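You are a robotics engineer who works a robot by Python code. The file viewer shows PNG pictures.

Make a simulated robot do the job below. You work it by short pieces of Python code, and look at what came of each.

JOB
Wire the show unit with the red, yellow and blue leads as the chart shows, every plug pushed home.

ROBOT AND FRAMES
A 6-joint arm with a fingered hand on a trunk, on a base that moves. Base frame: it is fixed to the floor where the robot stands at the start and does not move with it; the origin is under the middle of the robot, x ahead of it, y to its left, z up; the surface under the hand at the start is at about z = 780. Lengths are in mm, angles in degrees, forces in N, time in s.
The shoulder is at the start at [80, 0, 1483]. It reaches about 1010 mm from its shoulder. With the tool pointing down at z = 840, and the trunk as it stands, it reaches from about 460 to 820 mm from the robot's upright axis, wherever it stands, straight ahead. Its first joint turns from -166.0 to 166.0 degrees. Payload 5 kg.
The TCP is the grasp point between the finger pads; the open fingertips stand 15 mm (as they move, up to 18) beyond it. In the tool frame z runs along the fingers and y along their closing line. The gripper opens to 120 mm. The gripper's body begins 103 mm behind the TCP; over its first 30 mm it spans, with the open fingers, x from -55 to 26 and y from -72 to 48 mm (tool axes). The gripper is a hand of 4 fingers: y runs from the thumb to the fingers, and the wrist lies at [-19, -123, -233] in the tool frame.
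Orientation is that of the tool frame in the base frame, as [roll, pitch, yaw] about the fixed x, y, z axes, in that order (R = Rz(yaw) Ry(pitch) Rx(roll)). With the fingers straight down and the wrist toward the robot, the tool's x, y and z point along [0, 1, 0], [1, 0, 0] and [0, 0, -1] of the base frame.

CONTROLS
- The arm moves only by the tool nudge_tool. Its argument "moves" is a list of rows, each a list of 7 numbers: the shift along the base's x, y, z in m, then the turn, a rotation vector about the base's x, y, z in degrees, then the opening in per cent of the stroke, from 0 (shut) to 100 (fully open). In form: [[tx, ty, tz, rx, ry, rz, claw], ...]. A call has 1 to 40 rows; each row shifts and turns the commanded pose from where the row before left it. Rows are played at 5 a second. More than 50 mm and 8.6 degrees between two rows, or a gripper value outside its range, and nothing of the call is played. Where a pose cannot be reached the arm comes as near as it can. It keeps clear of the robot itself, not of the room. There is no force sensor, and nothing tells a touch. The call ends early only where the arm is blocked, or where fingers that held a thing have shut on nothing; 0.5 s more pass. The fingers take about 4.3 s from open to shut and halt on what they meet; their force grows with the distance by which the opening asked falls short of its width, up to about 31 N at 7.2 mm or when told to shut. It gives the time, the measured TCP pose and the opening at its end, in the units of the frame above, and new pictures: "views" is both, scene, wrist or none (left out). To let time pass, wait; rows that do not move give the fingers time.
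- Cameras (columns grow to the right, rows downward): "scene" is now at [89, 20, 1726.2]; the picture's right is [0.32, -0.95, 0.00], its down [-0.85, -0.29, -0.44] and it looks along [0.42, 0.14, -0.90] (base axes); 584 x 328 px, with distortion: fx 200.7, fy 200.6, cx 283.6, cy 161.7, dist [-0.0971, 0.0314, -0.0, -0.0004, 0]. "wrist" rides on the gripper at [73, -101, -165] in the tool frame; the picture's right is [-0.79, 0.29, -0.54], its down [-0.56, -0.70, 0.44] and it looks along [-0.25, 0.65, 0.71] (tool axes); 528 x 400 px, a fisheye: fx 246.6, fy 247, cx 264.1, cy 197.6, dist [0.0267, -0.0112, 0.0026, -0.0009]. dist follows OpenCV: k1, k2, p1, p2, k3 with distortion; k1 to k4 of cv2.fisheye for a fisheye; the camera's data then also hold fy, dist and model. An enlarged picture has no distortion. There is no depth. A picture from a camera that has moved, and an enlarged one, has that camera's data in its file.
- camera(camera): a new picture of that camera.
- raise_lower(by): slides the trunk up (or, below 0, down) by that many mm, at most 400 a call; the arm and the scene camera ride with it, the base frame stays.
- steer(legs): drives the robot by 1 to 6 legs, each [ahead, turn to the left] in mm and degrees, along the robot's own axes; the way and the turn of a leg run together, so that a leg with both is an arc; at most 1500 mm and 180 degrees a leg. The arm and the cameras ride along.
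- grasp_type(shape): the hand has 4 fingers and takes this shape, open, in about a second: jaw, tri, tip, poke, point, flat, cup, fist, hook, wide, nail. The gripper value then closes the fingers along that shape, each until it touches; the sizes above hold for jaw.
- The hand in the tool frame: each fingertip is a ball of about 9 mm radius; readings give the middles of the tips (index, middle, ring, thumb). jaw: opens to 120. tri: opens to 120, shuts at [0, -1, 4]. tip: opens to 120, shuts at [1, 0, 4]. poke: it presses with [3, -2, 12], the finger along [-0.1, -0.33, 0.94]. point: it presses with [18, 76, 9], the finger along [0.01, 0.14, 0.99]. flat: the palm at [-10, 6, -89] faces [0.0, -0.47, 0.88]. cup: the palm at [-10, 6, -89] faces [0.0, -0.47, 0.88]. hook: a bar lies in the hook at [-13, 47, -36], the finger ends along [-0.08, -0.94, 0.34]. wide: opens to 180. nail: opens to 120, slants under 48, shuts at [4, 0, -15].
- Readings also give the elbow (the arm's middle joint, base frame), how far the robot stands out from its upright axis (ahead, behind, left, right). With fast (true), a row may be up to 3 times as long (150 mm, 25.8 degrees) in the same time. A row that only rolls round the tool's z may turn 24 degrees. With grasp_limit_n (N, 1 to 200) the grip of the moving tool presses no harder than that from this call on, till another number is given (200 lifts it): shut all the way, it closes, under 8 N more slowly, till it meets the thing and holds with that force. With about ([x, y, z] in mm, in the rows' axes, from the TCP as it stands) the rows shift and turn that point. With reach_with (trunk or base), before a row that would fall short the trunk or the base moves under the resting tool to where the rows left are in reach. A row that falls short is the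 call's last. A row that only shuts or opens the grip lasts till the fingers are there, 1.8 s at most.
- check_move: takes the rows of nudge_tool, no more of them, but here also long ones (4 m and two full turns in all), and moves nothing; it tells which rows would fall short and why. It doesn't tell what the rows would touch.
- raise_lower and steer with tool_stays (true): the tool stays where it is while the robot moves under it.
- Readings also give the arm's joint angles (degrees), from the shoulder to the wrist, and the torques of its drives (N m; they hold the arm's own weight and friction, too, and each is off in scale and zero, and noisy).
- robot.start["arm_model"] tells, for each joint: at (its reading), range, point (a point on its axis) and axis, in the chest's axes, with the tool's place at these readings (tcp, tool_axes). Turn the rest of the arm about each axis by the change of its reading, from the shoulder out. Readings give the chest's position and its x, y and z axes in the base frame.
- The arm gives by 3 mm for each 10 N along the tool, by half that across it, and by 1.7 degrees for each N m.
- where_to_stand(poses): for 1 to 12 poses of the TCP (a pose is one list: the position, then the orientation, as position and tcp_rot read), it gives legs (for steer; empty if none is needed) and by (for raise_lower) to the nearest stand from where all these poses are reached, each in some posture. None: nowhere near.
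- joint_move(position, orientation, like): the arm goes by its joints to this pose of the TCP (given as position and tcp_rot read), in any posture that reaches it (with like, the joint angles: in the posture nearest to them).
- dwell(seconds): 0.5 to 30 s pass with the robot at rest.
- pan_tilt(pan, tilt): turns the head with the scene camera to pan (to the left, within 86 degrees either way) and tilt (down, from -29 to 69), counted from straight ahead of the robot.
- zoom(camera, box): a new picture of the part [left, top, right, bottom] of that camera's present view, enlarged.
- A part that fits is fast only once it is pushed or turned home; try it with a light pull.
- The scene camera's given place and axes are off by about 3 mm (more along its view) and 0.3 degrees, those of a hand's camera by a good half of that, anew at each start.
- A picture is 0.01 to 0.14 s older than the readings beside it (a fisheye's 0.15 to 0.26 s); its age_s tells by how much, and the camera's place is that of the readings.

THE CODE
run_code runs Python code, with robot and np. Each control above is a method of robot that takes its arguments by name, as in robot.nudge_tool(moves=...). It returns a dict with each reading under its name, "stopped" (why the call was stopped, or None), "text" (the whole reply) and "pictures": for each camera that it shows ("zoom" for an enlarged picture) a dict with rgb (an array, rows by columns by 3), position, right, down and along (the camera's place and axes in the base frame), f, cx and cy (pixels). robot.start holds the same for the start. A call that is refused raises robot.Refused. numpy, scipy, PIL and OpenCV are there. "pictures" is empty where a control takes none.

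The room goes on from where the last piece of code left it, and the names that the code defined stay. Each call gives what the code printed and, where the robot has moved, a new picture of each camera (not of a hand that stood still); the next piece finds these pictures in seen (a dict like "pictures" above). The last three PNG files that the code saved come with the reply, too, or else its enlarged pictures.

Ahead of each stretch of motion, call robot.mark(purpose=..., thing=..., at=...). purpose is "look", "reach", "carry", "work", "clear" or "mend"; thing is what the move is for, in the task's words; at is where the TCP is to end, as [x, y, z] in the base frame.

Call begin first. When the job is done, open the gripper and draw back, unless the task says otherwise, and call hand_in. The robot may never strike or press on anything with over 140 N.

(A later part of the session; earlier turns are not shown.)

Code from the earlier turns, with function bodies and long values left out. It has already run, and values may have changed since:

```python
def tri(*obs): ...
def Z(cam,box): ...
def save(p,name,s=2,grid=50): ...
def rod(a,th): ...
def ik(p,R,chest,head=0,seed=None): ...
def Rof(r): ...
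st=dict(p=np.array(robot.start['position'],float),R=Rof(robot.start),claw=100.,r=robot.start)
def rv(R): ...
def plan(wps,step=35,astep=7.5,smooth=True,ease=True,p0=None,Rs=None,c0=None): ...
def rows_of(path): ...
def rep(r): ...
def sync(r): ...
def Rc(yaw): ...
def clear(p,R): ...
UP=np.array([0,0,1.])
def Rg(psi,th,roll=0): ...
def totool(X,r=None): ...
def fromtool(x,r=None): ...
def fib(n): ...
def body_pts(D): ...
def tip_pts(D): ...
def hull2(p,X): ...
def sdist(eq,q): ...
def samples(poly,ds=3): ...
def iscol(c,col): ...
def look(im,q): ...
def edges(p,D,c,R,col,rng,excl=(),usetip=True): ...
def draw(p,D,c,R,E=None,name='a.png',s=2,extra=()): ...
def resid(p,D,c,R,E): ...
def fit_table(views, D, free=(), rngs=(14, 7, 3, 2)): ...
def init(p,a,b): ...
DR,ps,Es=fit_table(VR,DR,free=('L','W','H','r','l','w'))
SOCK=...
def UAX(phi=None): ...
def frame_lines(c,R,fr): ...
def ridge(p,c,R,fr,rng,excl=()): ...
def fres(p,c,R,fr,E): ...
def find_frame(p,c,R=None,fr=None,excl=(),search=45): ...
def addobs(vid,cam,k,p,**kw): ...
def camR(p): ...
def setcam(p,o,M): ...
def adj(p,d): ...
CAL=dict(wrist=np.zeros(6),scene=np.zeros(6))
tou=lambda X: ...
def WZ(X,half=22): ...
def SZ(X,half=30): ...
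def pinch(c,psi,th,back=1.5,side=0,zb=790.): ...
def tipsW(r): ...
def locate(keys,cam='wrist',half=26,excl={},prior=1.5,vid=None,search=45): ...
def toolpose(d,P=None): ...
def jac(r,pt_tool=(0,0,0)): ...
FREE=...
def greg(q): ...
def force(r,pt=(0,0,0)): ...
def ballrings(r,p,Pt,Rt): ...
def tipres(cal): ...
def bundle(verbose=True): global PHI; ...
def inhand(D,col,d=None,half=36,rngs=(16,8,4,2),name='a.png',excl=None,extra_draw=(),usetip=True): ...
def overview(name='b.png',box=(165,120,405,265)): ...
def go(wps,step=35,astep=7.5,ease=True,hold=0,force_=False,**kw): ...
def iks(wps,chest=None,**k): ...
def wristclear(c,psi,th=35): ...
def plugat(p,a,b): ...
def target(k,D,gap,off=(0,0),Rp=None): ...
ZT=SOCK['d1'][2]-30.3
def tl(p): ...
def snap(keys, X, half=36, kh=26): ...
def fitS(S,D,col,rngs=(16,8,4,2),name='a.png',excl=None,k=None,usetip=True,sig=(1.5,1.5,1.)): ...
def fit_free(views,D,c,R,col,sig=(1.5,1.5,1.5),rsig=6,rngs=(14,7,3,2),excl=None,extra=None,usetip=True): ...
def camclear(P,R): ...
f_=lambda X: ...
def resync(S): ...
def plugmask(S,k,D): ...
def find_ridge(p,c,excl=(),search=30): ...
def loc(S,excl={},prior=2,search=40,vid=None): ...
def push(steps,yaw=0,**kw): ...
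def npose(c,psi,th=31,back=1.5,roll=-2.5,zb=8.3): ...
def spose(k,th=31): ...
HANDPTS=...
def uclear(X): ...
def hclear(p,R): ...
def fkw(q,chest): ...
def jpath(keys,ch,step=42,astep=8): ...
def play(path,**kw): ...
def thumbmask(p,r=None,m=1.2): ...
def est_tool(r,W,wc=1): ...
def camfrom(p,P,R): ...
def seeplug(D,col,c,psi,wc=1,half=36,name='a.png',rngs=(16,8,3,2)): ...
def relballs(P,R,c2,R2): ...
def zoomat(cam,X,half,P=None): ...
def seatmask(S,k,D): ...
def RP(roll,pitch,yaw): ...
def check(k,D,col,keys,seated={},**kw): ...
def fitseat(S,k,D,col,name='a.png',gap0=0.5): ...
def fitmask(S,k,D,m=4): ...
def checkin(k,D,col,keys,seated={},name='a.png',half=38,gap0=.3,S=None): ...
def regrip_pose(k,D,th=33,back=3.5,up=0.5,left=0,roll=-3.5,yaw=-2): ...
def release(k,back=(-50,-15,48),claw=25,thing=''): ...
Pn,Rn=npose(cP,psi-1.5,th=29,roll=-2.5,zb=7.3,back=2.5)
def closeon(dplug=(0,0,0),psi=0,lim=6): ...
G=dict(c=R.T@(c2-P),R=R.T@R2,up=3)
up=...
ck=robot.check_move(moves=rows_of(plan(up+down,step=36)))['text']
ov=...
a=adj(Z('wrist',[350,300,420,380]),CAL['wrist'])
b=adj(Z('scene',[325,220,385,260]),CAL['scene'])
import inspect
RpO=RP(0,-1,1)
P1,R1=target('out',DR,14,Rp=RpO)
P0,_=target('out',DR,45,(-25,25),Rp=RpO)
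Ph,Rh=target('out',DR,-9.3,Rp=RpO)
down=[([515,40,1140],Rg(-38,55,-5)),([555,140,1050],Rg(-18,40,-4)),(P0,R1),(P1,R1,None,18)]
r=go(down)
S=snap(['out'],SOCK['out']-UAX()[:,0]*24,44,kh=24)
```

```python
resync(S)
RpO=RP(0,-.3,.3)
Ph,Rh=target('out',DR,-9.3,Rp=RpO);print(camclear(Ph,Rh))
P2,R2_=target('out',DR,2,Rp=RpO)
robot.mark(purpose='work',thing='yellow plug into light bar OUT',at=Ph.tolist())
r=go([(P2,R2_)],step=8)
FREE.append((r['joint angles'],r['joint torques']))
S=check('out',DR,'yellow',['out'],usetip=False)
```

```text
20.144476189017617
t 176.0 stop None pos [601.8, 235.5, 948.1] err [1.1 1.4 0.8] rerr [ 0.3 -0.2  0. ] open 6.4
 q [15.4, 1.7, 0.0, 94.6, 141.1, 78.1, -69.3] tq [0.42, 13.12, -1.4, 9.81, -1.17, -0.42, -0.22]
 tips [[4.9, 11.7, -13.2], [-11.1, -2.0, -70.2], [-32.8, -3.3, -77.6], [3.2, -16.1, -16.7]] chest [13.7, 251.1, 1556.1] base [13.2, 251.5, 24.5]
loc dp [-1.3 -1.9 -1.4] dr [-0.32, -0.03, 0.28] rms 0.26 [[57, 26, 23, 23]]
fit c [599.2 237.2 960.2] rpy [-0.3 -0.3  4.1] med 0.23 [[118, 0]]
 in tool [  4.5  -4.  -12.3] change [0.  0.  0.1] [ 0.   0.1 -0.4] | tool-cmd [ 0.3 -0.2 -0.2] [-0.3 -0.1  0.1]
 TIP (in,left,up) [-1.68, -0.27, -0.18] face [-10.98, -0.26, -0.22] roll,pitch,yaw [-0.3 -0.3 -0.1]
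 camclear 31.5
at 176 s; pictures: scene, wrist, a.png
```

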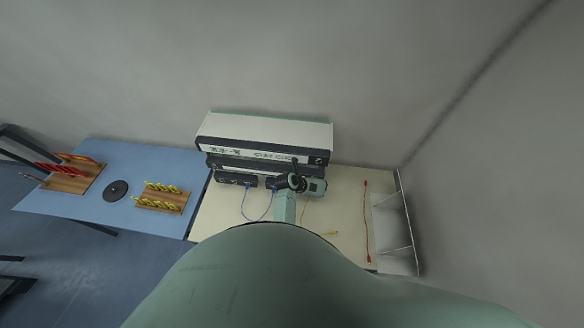

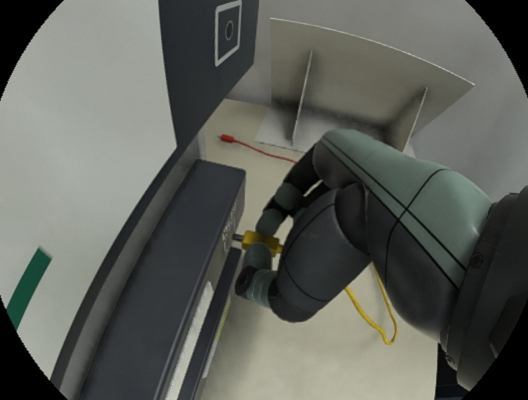

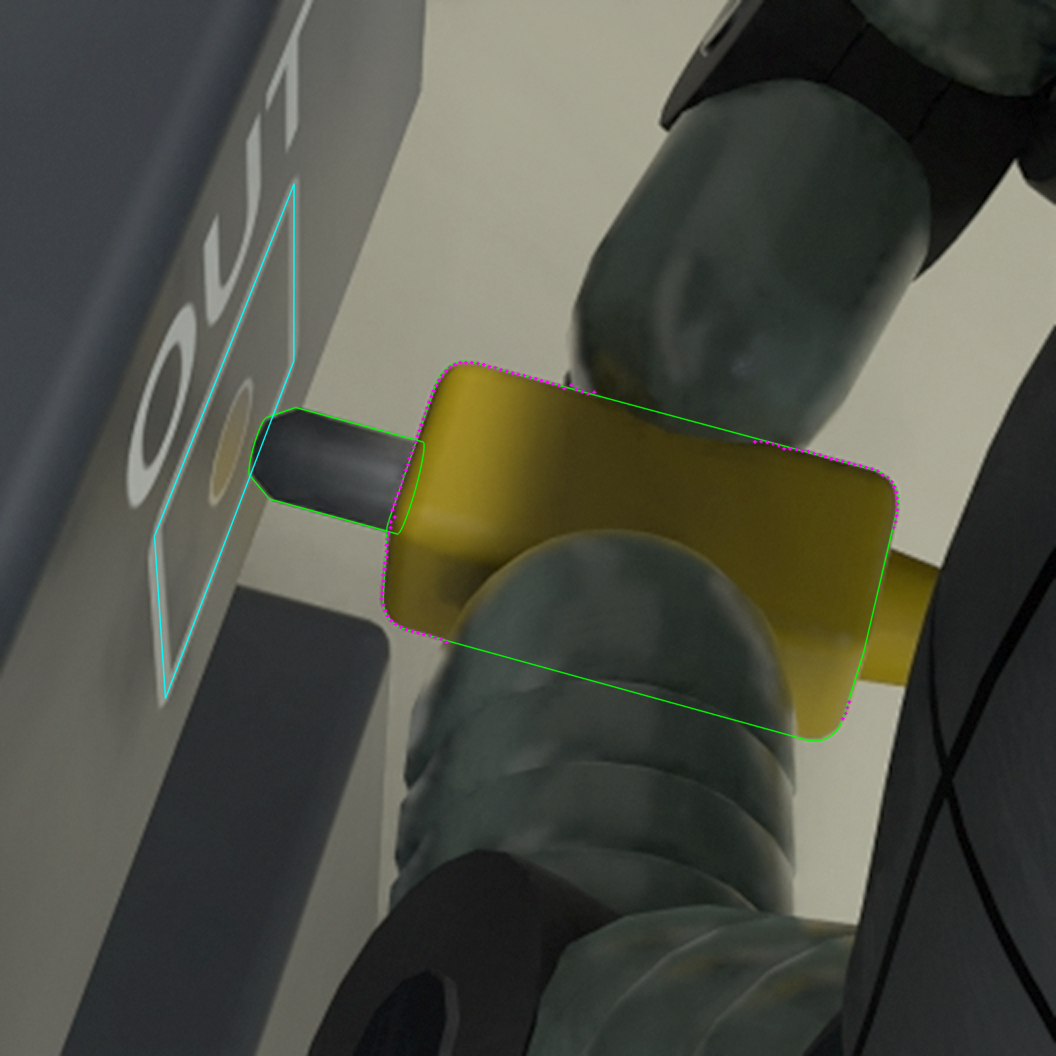

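```python
r=push([(2,.15,0,0,-.5,.3),(3,0,0),(3,0,0)],grasp_limit_n=28)
S=check('out',DR,'yellow',['out','hdr'],usetip=False)
```

```text
t 177.0 stop None pos [609.6, 236.8, 947.6] err [0.9 2.  0.3] rerr [ 0.3 -0.3  0.1] open 5.8
 q [15.7, 2.4, 0.0, 93.6, 141.3, 76.9, -69.3] tq [-0.15, 15.07, -2.06, 9.41, -1.17, -1.3, -0.29]
 tips [[4.9, 11.7, -13.2], [-11.1, -2.0, -70.2], [-32.7, -5.2, -77.7], [3.7, -15.8, -17.0]] chest [13.0, 252.3, 1556.3] base [13.1, 251.5, 24.5]
 F(in,left,up) [-4.9  0.5  2.5] (array([2.]), [-0.59, 1.57, -0.47, 0.09, -0.78, 0.02], np.float64(0.8))
skip hdr [0, 124, 0, 136]
loc dp [-1.2 -1.7 -0.1] dr [-0.22, -0.13, -0.07] rms 0.37 [[30, 23, 9, 22], [0, 128, 18, 148]]
fit c [605.  237.1 961. ] rpy [-0.6 -1.6  8.2] med 0.27 [[117, 0]]
 in tool [  4.5  -3.8 -12.7] change [-0.2 -0.1  0.3] [-0.5 -0.7  3.9] | tool-cmd [-1.6 -0.8  0.3] [-0.  -0.2 -0. ]
 TIP (in,left,up) [4.0, 0.79, 1.2] face [-5.27, 0.14, 0.95] roll,pitch,yaw [-0.6 -1.6  4. ]
 camclear 27.8
at 178 s; pictures: scene, wrist, a.png
```

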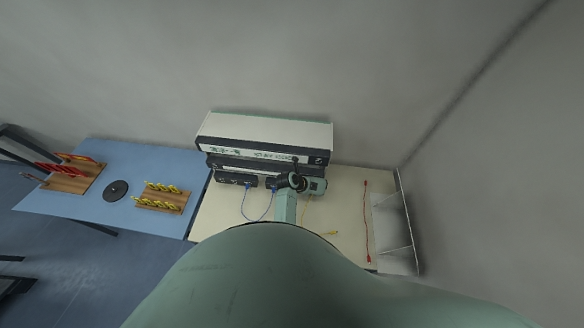

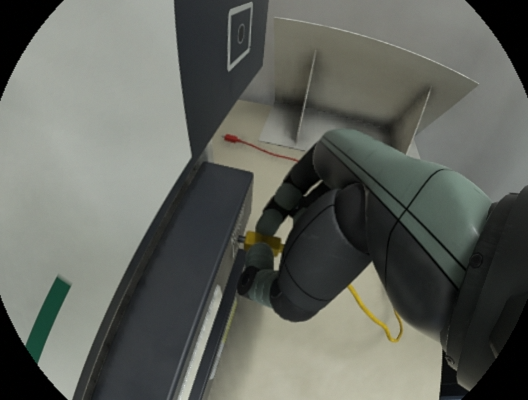

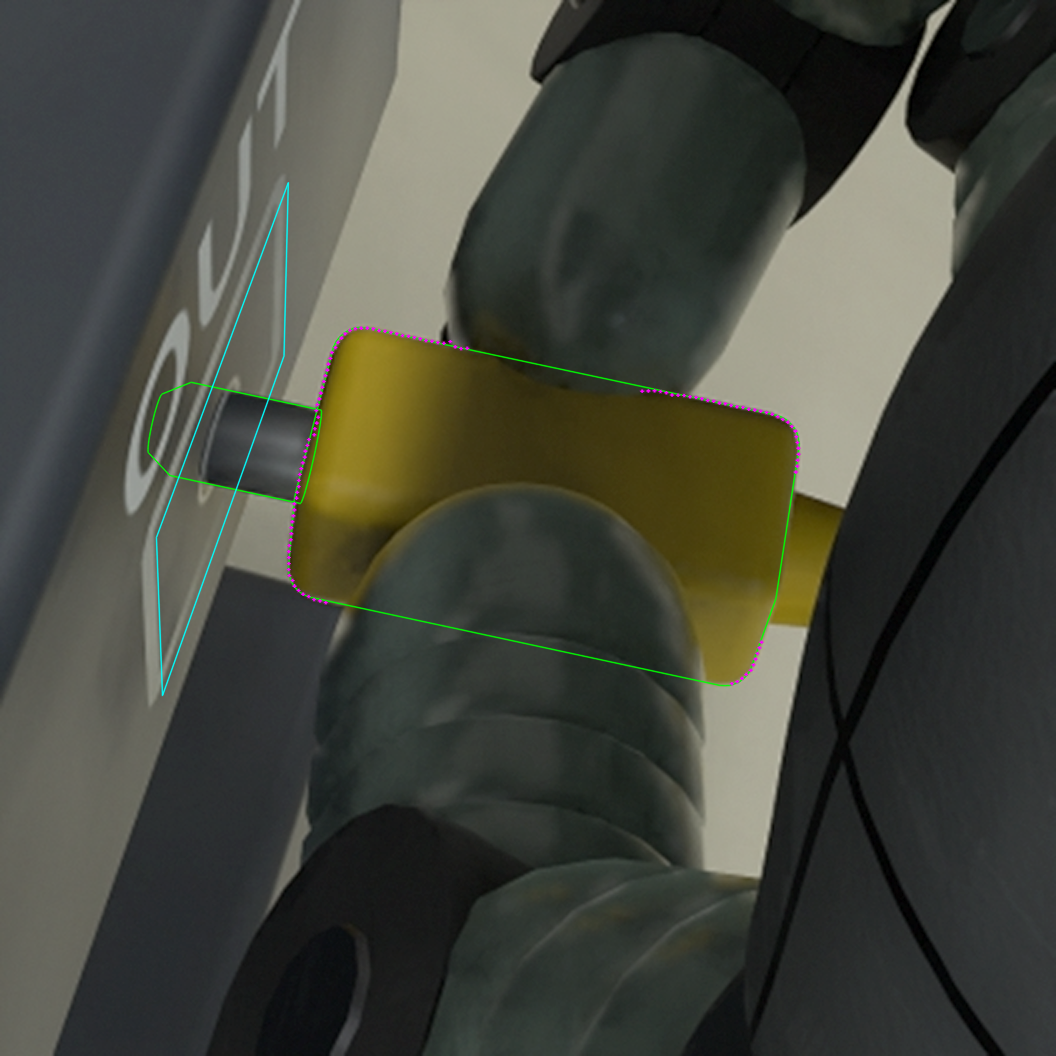

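```python
r=push([(1.5,.9,0),(3,.3,0),(3,0,0)])
S=check('out',DR,'yellow',['out'],usetip=False)
```

```text
t 178.4 stop None pos [613.0, 237.8, 947.2] err [-3.1  1.3 -0.1] rerr [ 0.3 -0.2 -0. ] open 5.4
 q [15.7, 3.2, 0.0, 92.5, 141.2, 76.9, -69.1] tq [-1.24, 20.94, -1.8, 11.94, -0.87, -3.56, -0.11]
 tips [[4.9, 11.7, -13.2], [-11.1, -2.0, -70.2], [-32.7, -5.2, -77.7], [1.9, -14.5, -17.2]] chest [8.7, 251.4, 1556.1] base [13.1, 251.5, 24.5]
 F(in,left,up) [-14.   -1.3   1.7] (array([1.6]), [-1.68, 7.11, 2.07, 0.4, -3.05, 0.2], np.float64(0.8))
loc dp [-2.5 -3.6 -1.6] dr [0.03, -0.03, -0.02] rms 0.36 [[33, 10, 4, 22]]
fit c [606.  236.6 959.2] rpy [ 0.4 -2.8  7.8] med 0.24 [[117, 0]]
 in tool [  2.8  -3.5 -13.2] change [-1.7 -0.1 -0.3] [ 0.9 -1.2 -0.2] | tool-cmd [-6.4 -2.2 -1.1] [ 0.1 -0.1 -0.2]
 TIP (in,left,up) [4.98, 0.07, -0.13] face [-4.29, -0.51, -0.57] roll,pitch,yaw [ 0.5 -2.7  3.6]
 camclear 24.6
at 178 s; pictures: scene, wrist, a.png
```

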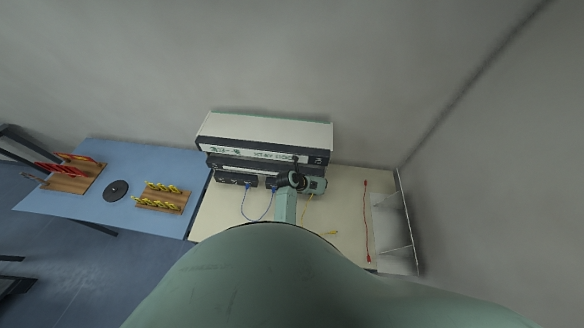

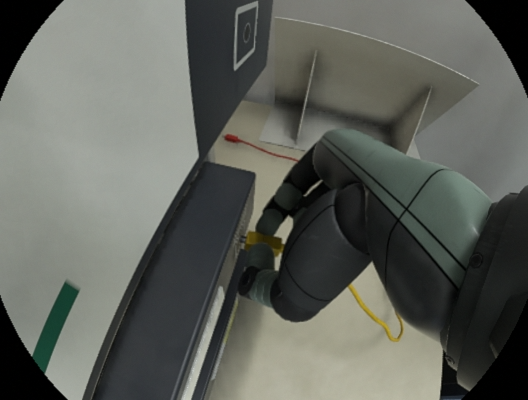

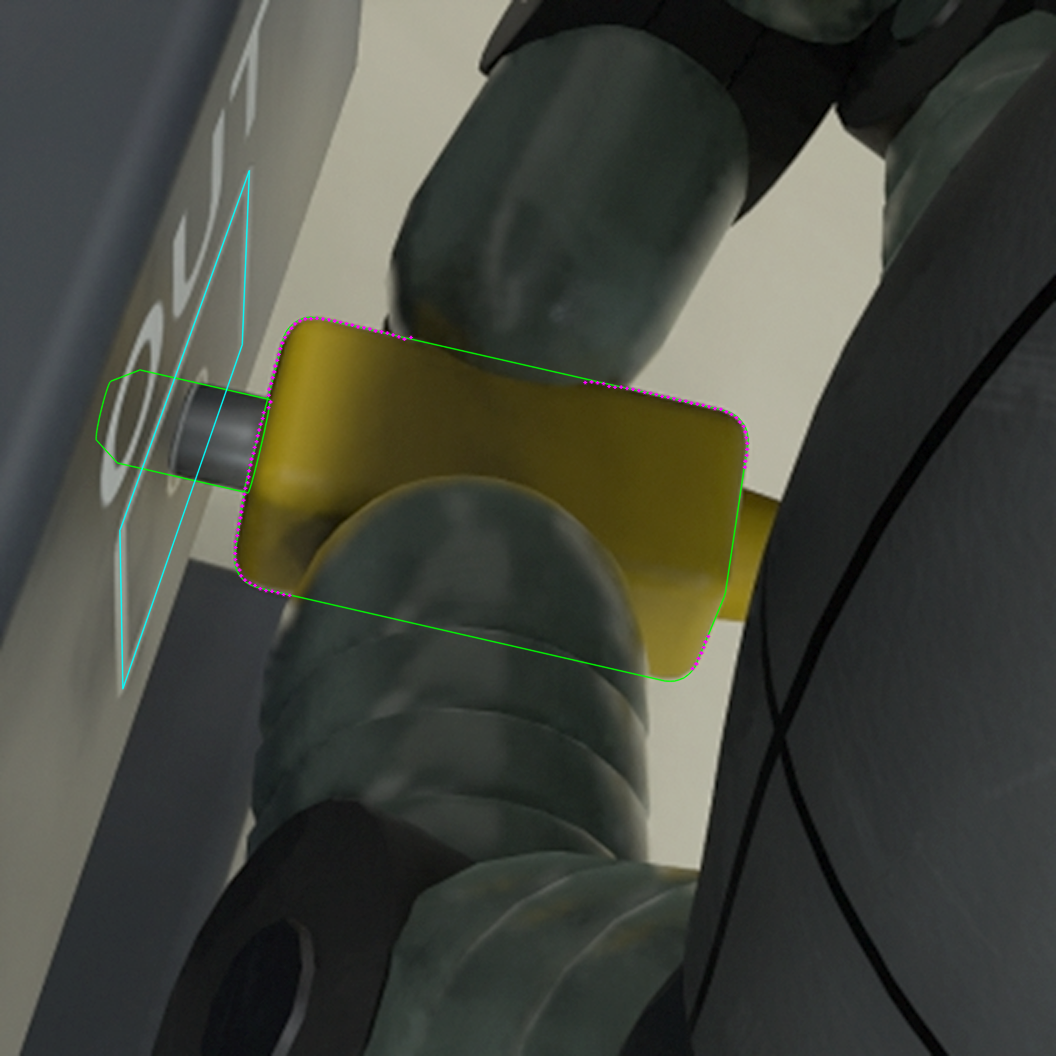

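```python
r=push([(0,1.,.7),(.5,.9,.6)])
S=check('out',DR,'yellow',['out'],usetip=False)
```

```text
t 179.2 stop None pos [614.5, 238.2, 948.3] err [-2.  -0.3 -0.3] rerr [ 0.3 -0.2 -0. ] open 5.1
 q [15.4, 3.4, 0.0, 92.5, 141.1, 77.2, -68.9] tq [-2.23, 19.32, -1.01, 11.74, -0.68, -2.79, -0.19]
 tips [[4.9, 11.7, -13.2], [-11.1, -2.0, -70.2], [-32.7, -5.2, -77.7], [1.9, -14.5, -17.2]] chest [11.0, 252.2, 1555.2] base [13.2, 251.5, 24.5]
 F(in,left,up) [-8.9 -3.4 -0.3] (array([0.2]), [-2.67, 5.41, 1.88, 0.59, -2.28, 0.12], np.float64(0.8))
skip out [14, 2, 0, 5]
skip out [8, 0, 0, 0]
loc dp [0. 0. 0.] dr [0.0, 0.0, 0.0] rms 0.0 []
fit c [610.4 241.2 962.1] rpy [ 1.7 -2.5  4.2] med 0.28 [[104, 0]]
 in tool [  3.5  -3.5 -14. ] change [ 0.2 -0.1  1. ] [ 1.   0.1 -3.5] | tool-cmd [-2.4  0.2 -0.6] [ 0.1  0.  -0.2]
 TIP (in,left,up) [9.72, 2.89, 2.6] face [0.43, 2.89, 2.2] roll,pitch,yaw [ 1.7 -2.5  0.1]
 camclear 19.6
at 180 s; pictures: scene, wrist, a.png
```

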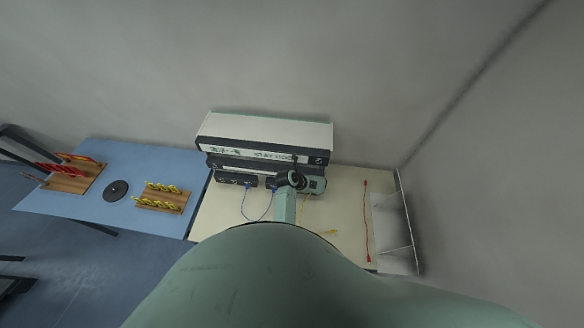

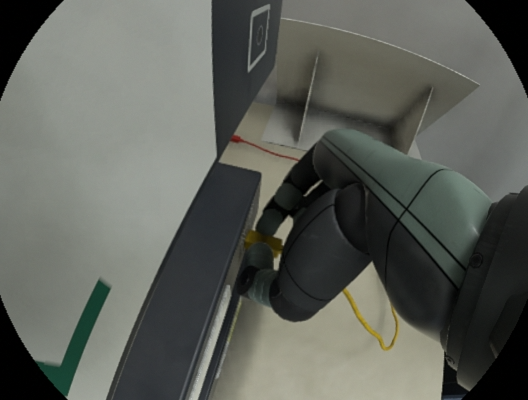

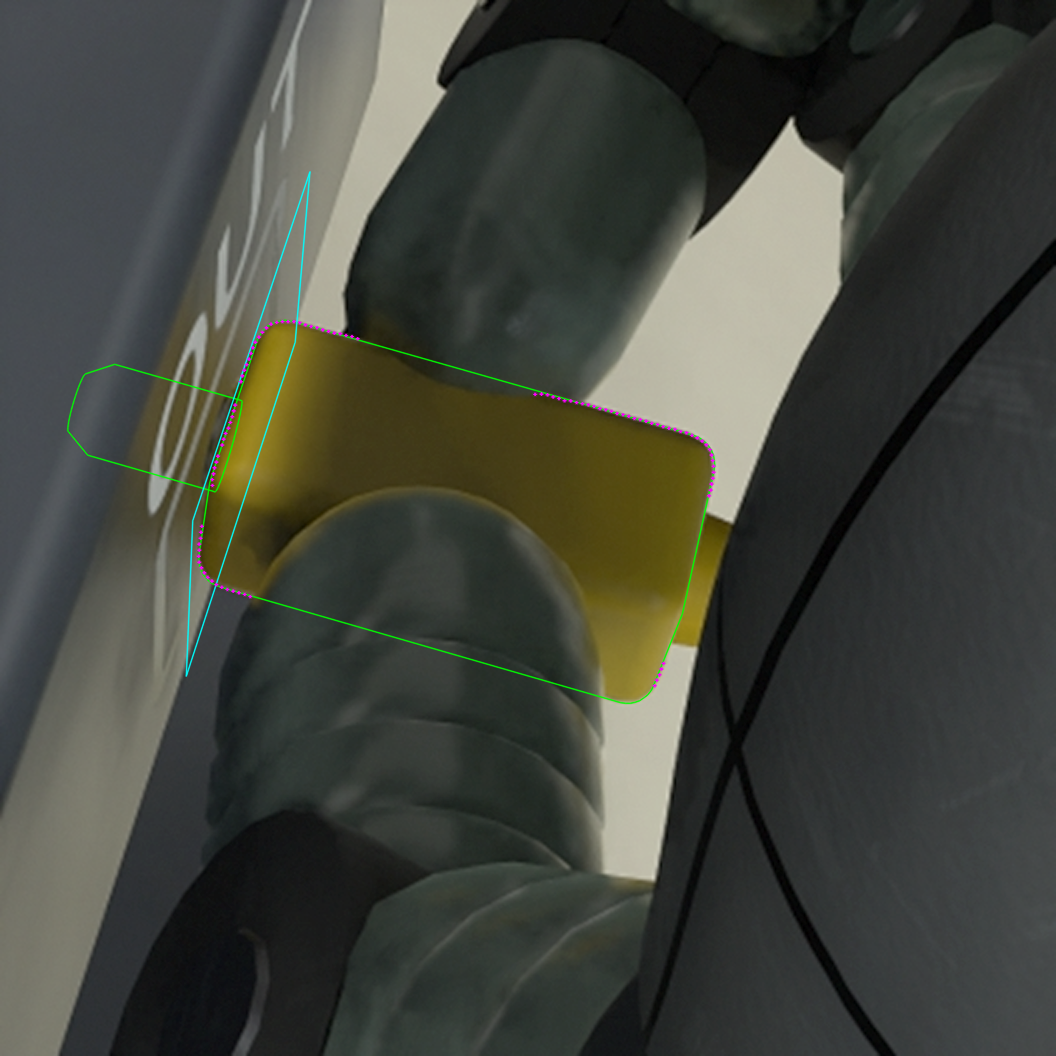

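```python
r=push([(2,0,.5,0,-.4,.5),(2.5,0,.3)])
S=snap(['out','hdr'],SOCK['out']-UAX()[:,0]*15,38,kh=24)
save(S['plug'],'a.png') if False else None
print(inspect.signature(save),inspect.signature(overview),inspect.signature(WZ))
from PIL import Image
Image.fromarray(S['plug']['rgb']).save('a.png')
```

```text
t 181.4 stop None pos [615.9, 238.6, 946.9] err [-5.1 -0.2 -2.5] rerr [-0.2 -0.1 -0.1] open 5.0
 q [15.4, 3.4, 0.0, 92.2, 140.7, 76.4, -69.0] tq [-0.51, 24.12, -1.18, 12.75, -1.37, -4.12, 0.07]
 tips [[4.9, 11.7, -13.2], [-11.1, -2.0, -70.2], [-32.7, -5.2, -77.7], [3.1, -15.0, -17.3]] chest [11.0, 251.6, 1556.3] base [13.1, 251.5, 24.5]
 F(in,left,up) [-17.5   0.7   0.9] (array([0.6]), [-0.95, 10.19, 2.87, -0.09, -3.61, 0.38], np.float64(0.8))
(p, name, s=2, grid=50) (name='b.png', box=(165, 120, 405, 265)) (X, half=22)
at 181 s; pictures: scene, wrist, a.png
```

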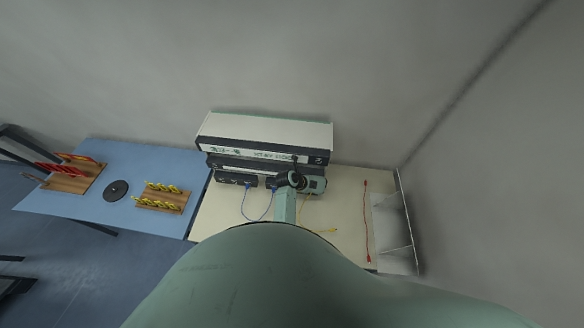

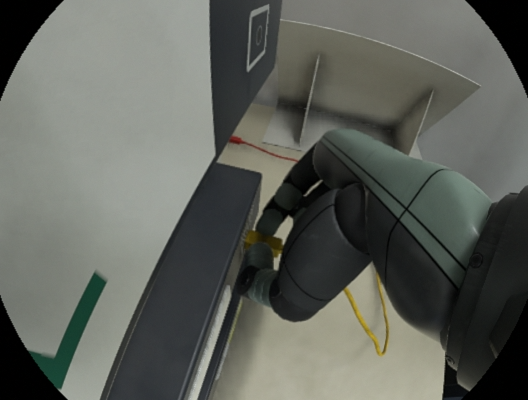

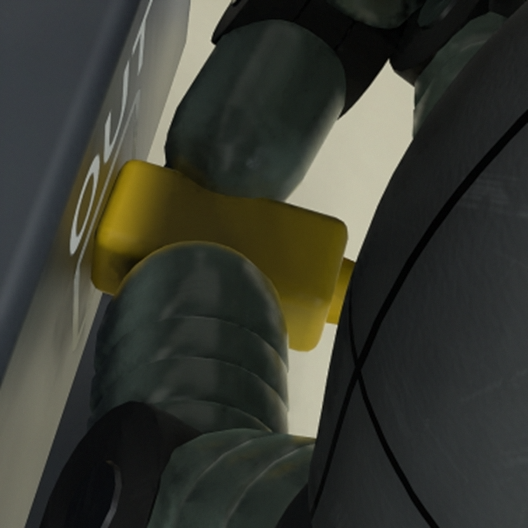

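```python
loc(S,plugmask(S,'out',DR),search=25);fitS(S,DR,'yellow',k='out',rngs=(14,7,4,3),excl=[[thumbmask(S['plug'])]],usetip=False)
z=zoomat('wrist',SOCK['out'],18,S['W']);Image.fromarray(np.clip(z['rgb'].astype(float)*1.7,0,255).astype(np.uint8)).resize((1056,1056),Image.BICUBIC).save('b.png')
```

```text
skip out [15, 1, 0, 20]
skip hdr [0, 0, 37, 0]
skip out [13, 4, 0, 16]
skip hdr [0, 0, 38, 0]
loc dp [0. 0. 0.] dr [0.0, 0.0, 0.0] rms 0.0 []
fit c [611.5 242.8 963.6] rpy [-1.1  8.6 -2.5] med 0.45 [[85, 0]]
 in tool [  3.9  -4.5 -14.7] change [0.2 0.9 0.9] [-2.  11.4 -7.4] | tool-cmd [-5.7  0.7 -0.7] [-0.2 -0.  -0.1]
 TIP (in,left,up) [10.58, 1.72, -0.29] face [1.44, 2.78, 1.09] roll,pitch,yaw [-0.6  8.6 -6.6]
at 181 s; pictures: a.png, b.png
```

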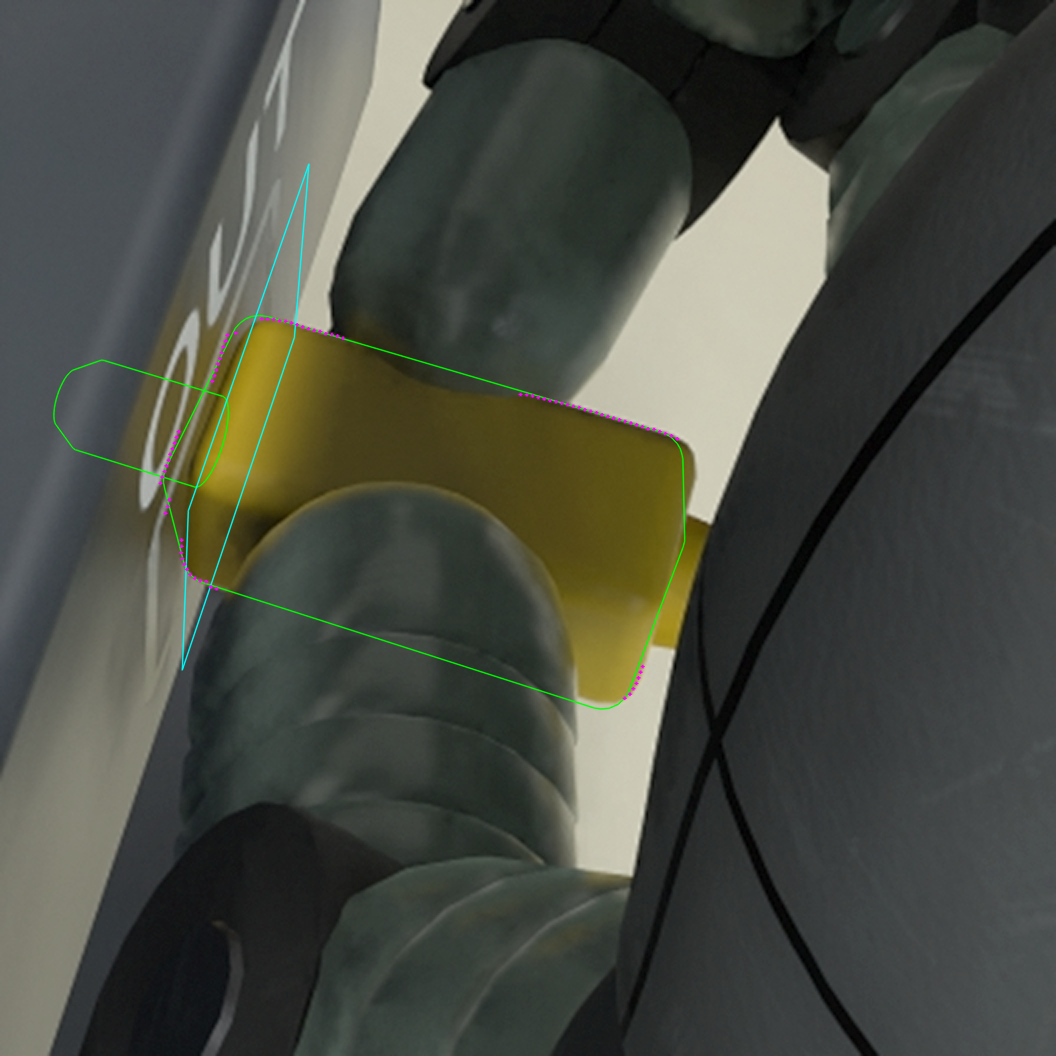

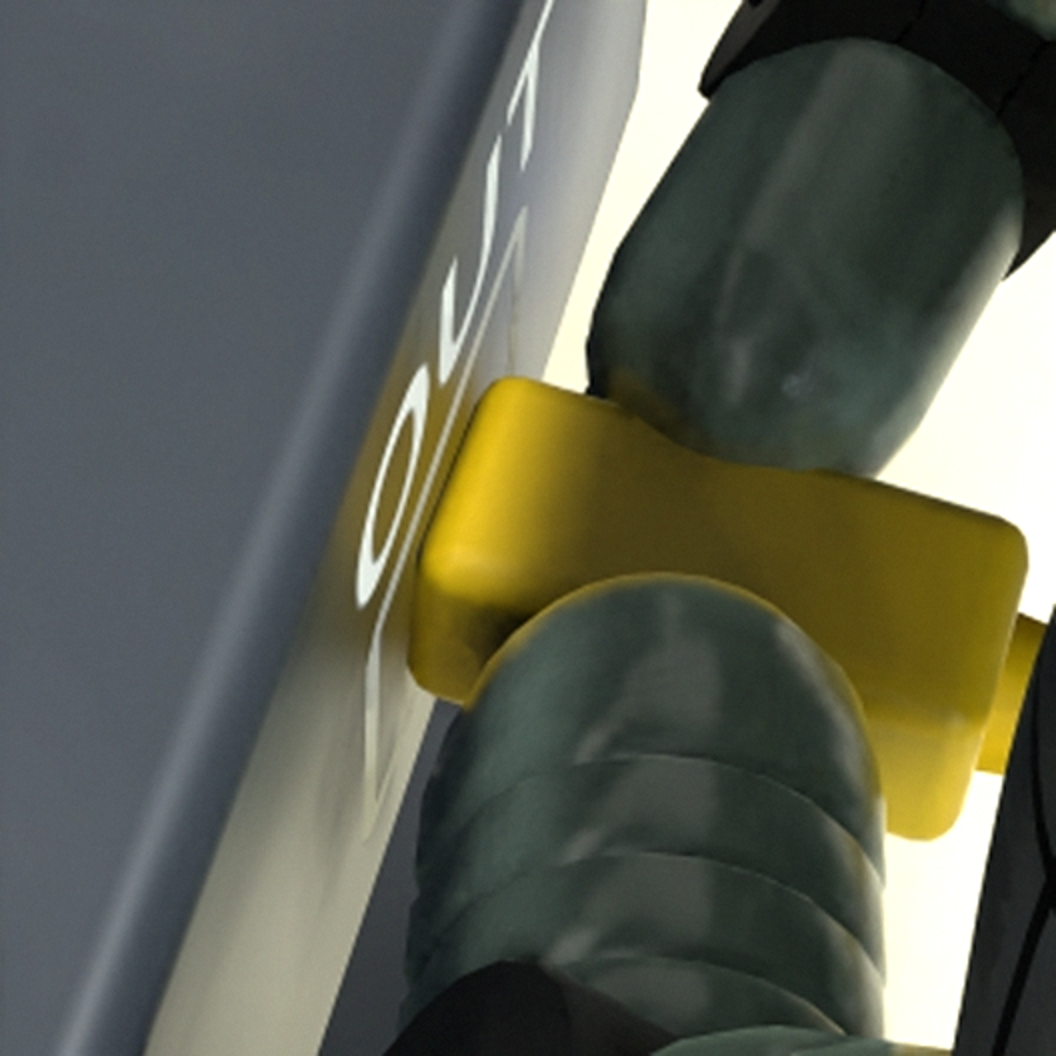

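```python
G.update(c=np.array([3.3,-3.5,-14.]),R=st['R'].T@UAX())
r=push([(-4.5,-1.1,-1.2),(-4,-1.1,-1.2),(-2,0,0)])
S=snap(['out','hdr'],SOCK['out']-UAX()[:,0]*15,38,kh=24)
z=zoomat('wrist',SOCK['out'],18,S['W']);Image.fromarray(np.clip(z['rgb'].astype(float)*1.7,0,255).astype(np.uint8)).resize((1056,1056),Image.BICUBIC).save('b.png')
```

```text
t 182.3 stop None pos [614.9, 238.0, 947.3] err [4.3 2.2 0.3] rerr [-0.1 -0.4  0.1] open 4.9
 q [15.5, 2.6, 0.0, 93.1, 140.7, 76.0, -69.1] tq [1.16, 11.85, -1.59, 8.92, -1.27, 0.42, -0.42]
 tips [[4.9, 11.7, -13.2], [-11.1, -2.0, -70.2], [-32.7, -5.2, -77.7], [4.4, -15.7, -15.8]] chest [12.9, 251.7, 1556.2] base [13.4, 251.6, 24.5]
 F(in,left,up) [3.6 0.5 0.5] (array([1.8]), [0.72, -1.76, -0.98, 0.01, 0.95, -0.1], np.float64(0.8))
at 182 s; pictures: scene, wrist, b.png
```

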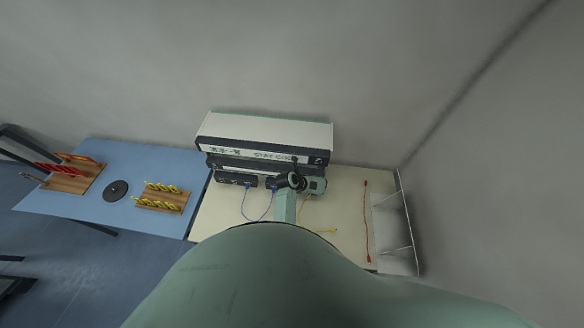

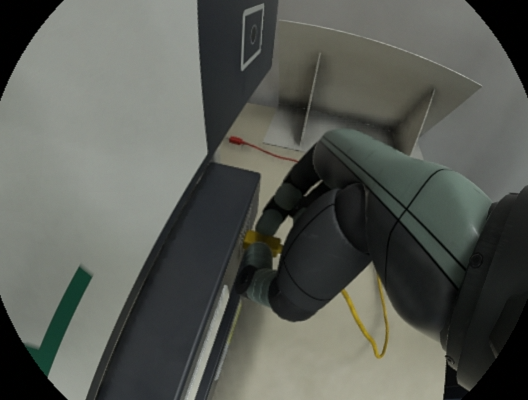

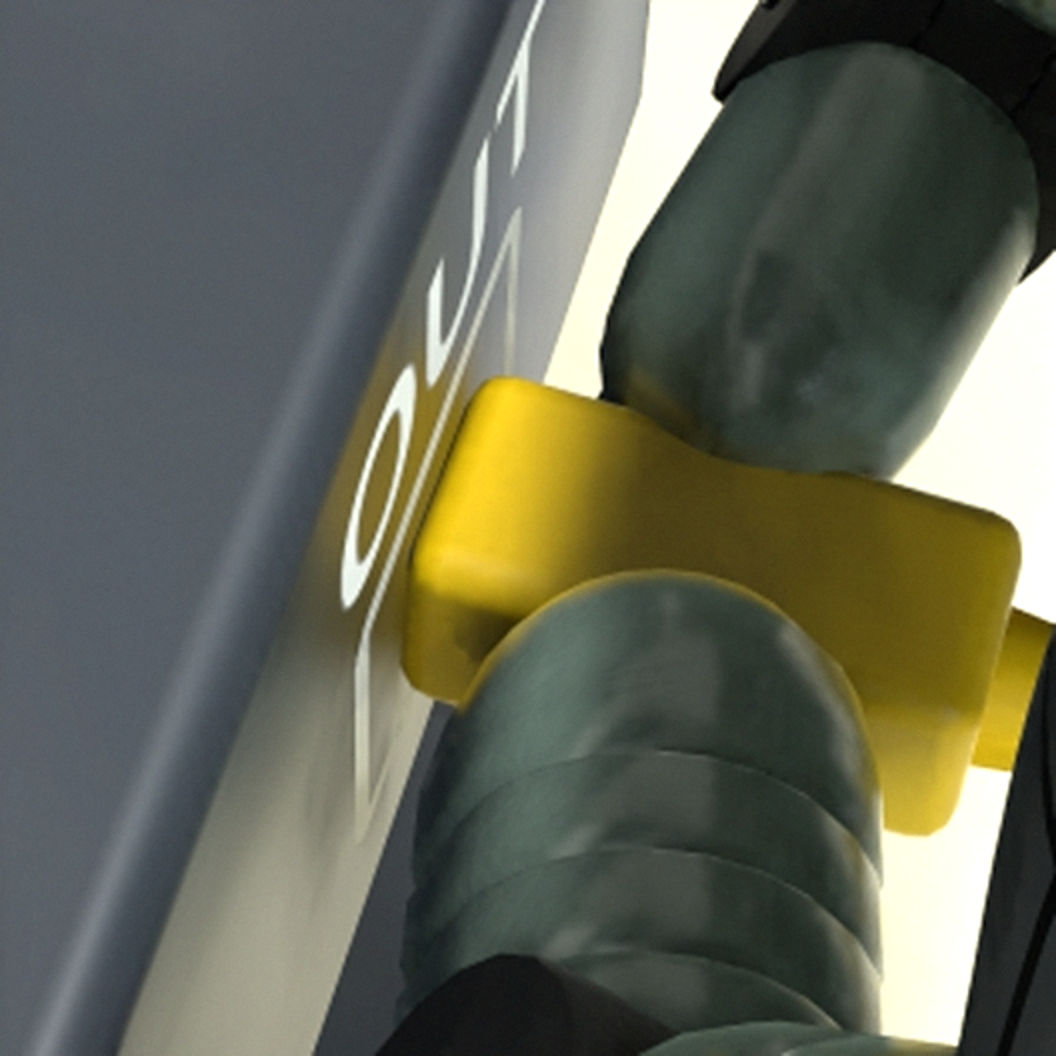

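```python
ov=overview('b.png',(270,170,390,260))
zp=robot.zoom(camera='scene',box=[312,216,346,250])['pictures']['zoom'];save(zp,'c.png')
```

```text
at 182 s; pictures: b.png, c.png
```

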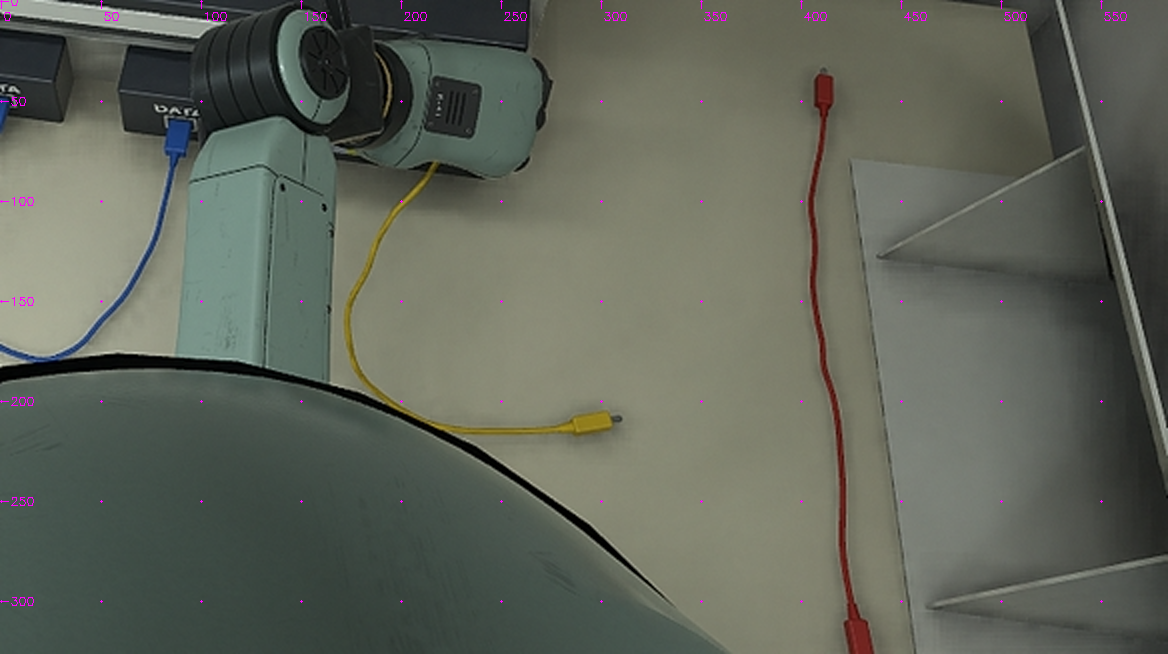

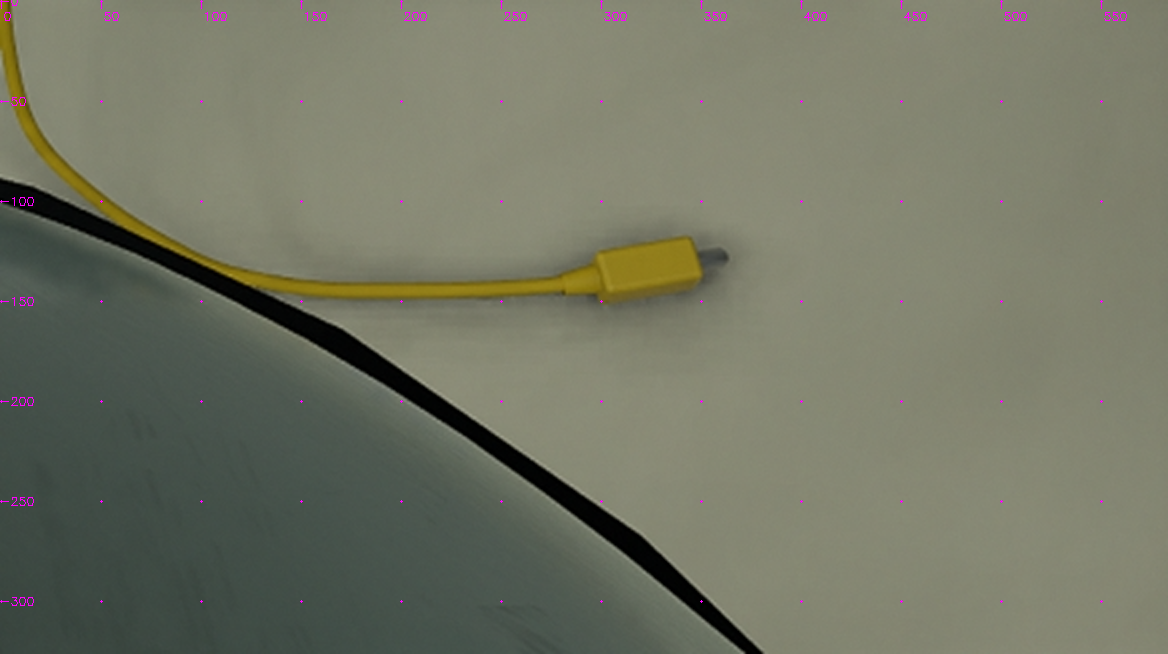

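```python
zp2=adj(Z('scene',[312,216,346,250]),CAL['scene'])
x,y,psi=plugat(zp2,(324,134),(363,127.5))
c=np.array([x,y,ZT+6]);Pg,Rgp=npose(c,psi-1.5,th=29,roll=-2.5,zb=7.3,back=2.5);print(Pg)
print('wrist',Pg+Rgp@[-19,-123,-233],'cam',Pg+Rgp@[77,-109,-174])
for cz in (1556,1500,1450,1420):
    print(cz,ik(Pg,Rgp,[13.2,251.5,cz],24.5,seed=np.array(st['r']['joint angles']))[0])
    G0=dict(G);G.update(c=np.array([4.5,-3.9,-12]),R=Rg(-1.5,29,-2.5).T)
    Ph,Rh=target('hdr',DR,-9.3);print('   hdr',ik(Ph,Rh,[13.2,251.5,cz],24.5,seed=np.array(st['r']['joint angles']))[0]);G.update(G0)
```

```text
[448.8  96.7 -68.4] [array([506.7, 284.9, 973.2]), 114, array([536.7, 176.2, 982.2]), 92]
[447.8  94.4 774.3]
wrist [526.8 261.2 963.4] cam [552.1 150.6 958.9]
1556 (array([ 27.5,  21.9,   0. ,  32.3, 142.8,  87.5,  -0.6]), np.float64(2.6297523993434355e-13))
   hdr (array([ 13.6,   6. ,   0. , 112.7, 137. ,  93.8, -85.3]), np.float64(5.931002696418062e-13))
1500 (array([ 27.5,  13.7,   0. ,  56.6, 142.2, 100.3, -10.4]), np.float64(2.300985089458651e-13))
   hdr (array([ 13.6,   9.7,   0. , 118.5, 136.2, 100.6, -91.9]), np.float64(1.1236398445652226e-11))
1450 (array([ 27.5,  10.5,   0. ,  70.1, 140.5, 108.3, -17. ]), np.float64(5.350311630638884e-13))
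   hdr (array([ 13.6,  14. ,   0. , 122.6, 134.7, 106.6, -98. ]), np.float64(2.969091993262061e-13))
1420 (array([ 27.5,   9.4,   0. ,  76.7, 139.2, 112.5, -20.8]), np.float64(3.3758565106467726e-13))
   hdr (array([  13.6,   17. ,    0. ,  124.6,  133.5,  110.2, -101.8]), np.float64(2.500052947751165e-13))
at 182 s; pictures: 541_zoom.png
```

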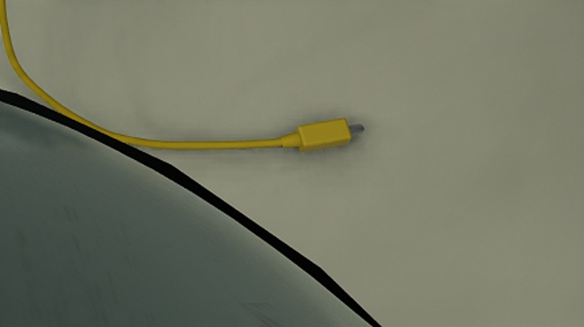

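```python
print(HANDPTS)
print(robot.start['arm_model'])
wz=adj(Z('wrist',[270,200,460,390]),CAL['wrist']);save(wz,'a.png')
```

```text
[((0, 20, -5), 14), ((0, -25, -5), 14), ((8, 50, -45), 14), ((-15, 35, -80), 18), ((-45, 25, -90), 20), ((10, 20, -100), 20), ((5, -55, -40), 15), ((5, -50, -90), 22), ((-35, -10, -55), 14), ((-15, -30, -120), 38), ((-19, -70, -165), 36), ((-19, -123, -233), 56), ((79, -111, -176), 19), ((40, -100, -180), 12)]
{'at': [-53.98, 11.98, 0.0, 113.33, -29.6, -99.94, 42.1], 'range': [[-164.0, 164.0], [-66.0, 124.0], [0.0, 0.0], [2.0, 147.0], [-164.0, 164.0], [-115.0, 115.0], [-172.0, 172.0]], 'point': [[79.9, -0.2, 105.1], [79.9, -0.2, 0.1], [94.9, 20.3, -119.4], [151.9, 98.8, -390.1], [217.3, 188.7, -358.8], [328.2, 341.2, -225.3], [370.3, 341.3, -281.2]], 'axis': [[0.0, 0.0001, -1.0], [0.8088, -0.5881, 0.0], [0.0, 0.0, 0.0], [0.8088, -0.5881, 0.0], [0.4799, 0.66, 0.578], [0.5354, -0.7423, 0.403], [0.6018, 0.0004, -0.7986]], 'slides': [False, False, False, False, False, False, False], 'tcp': [451.1, 360.8, -458.2], 'tool_axes': [[0.0001, 1.0, 0.0006], [1.0, -0.0001, 0.0], [0.0, 0.0006, -1.0]]}
at 182 s; pictures: a.png
```

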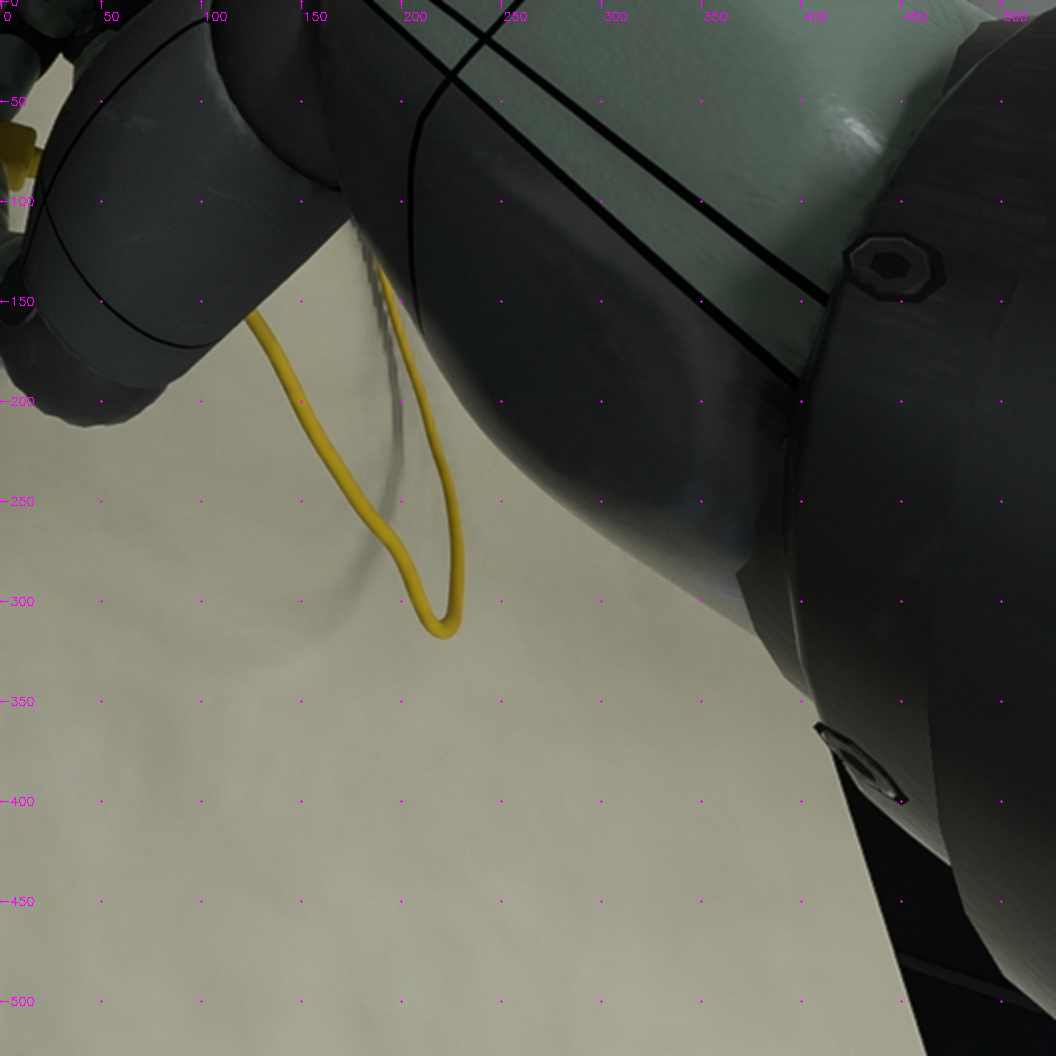

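```python
U=UAX()
Pb=st['p']+U@np.array([-62,-22,48.])
robot.mark(purpose='clear',thing='yellow plug in light bar OUT',at=Pb.tolist())
d=U@[2,0,0]
r=robot.nudge_tool(moves=[[*map(float,d/1000),0,0,0,0],[0,0,0,0,0,0,25]]);st['claw']=25;st['p']=st['p']+d
r=go([(st['p']+U@[-6,0,14],None),(Pb,rod(UP,-8)@st['R'],None,22)],step=12);FREE.append((r['joint angles'],r['joint torques']))
S=checkin('out',DR,'yellow',['out'],{'out':DR})
ov=overview('b.png',(270,170,390,260))
wz=adj(Z('wrist',[170,170,400,400]),CAL['wrist']);save(wz,'c.png')
```

```text
t 185.9 stop None pos [552.4, 211.6, 994.5] err [ 2.   2.2 -0.5] rerr [ 0.  -0.1  0.3] open 29.6
 q [16.1, -3.4, 0.0, 107.8, 139.7, 87.5, -69.1] tq [-0.34, 11.05, -1.44, 10.18, -1.43, -0.56, -0.31]
 tips [[3.9, 24.8, -14.7], [-12.0, -5.3, -55.3], [-33.5, -8.7, -65.8], [2.5, -25.3, -17.3]] chest [11.9, 252.2, 1556.3] base [13.2, 251.5, 24.5]
loc dp [ 1.2 -0.6 -1.7] dr [0.02, 0.04, 0.38] rms 0.26 [[13, 20, 6, 19]]
fit c [610.  238.5 960.4] rpy [ 2.9 -0.4  3.6] med 0.01 [[96, 0]]
 SEAT face [-0.15, 0.1, 0.07] [ 2.9 -0.4 -0.5] | tool-cmd [ 3.5  0.9 -1.6] camclear 71.5
 balls in plug frame [array([-65.3, -46.4,  49.4]), array([-59.5,   3.4,  50.9])]
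at 186 s; pictures: scene, wrist, a.png, b.png, c.png
```

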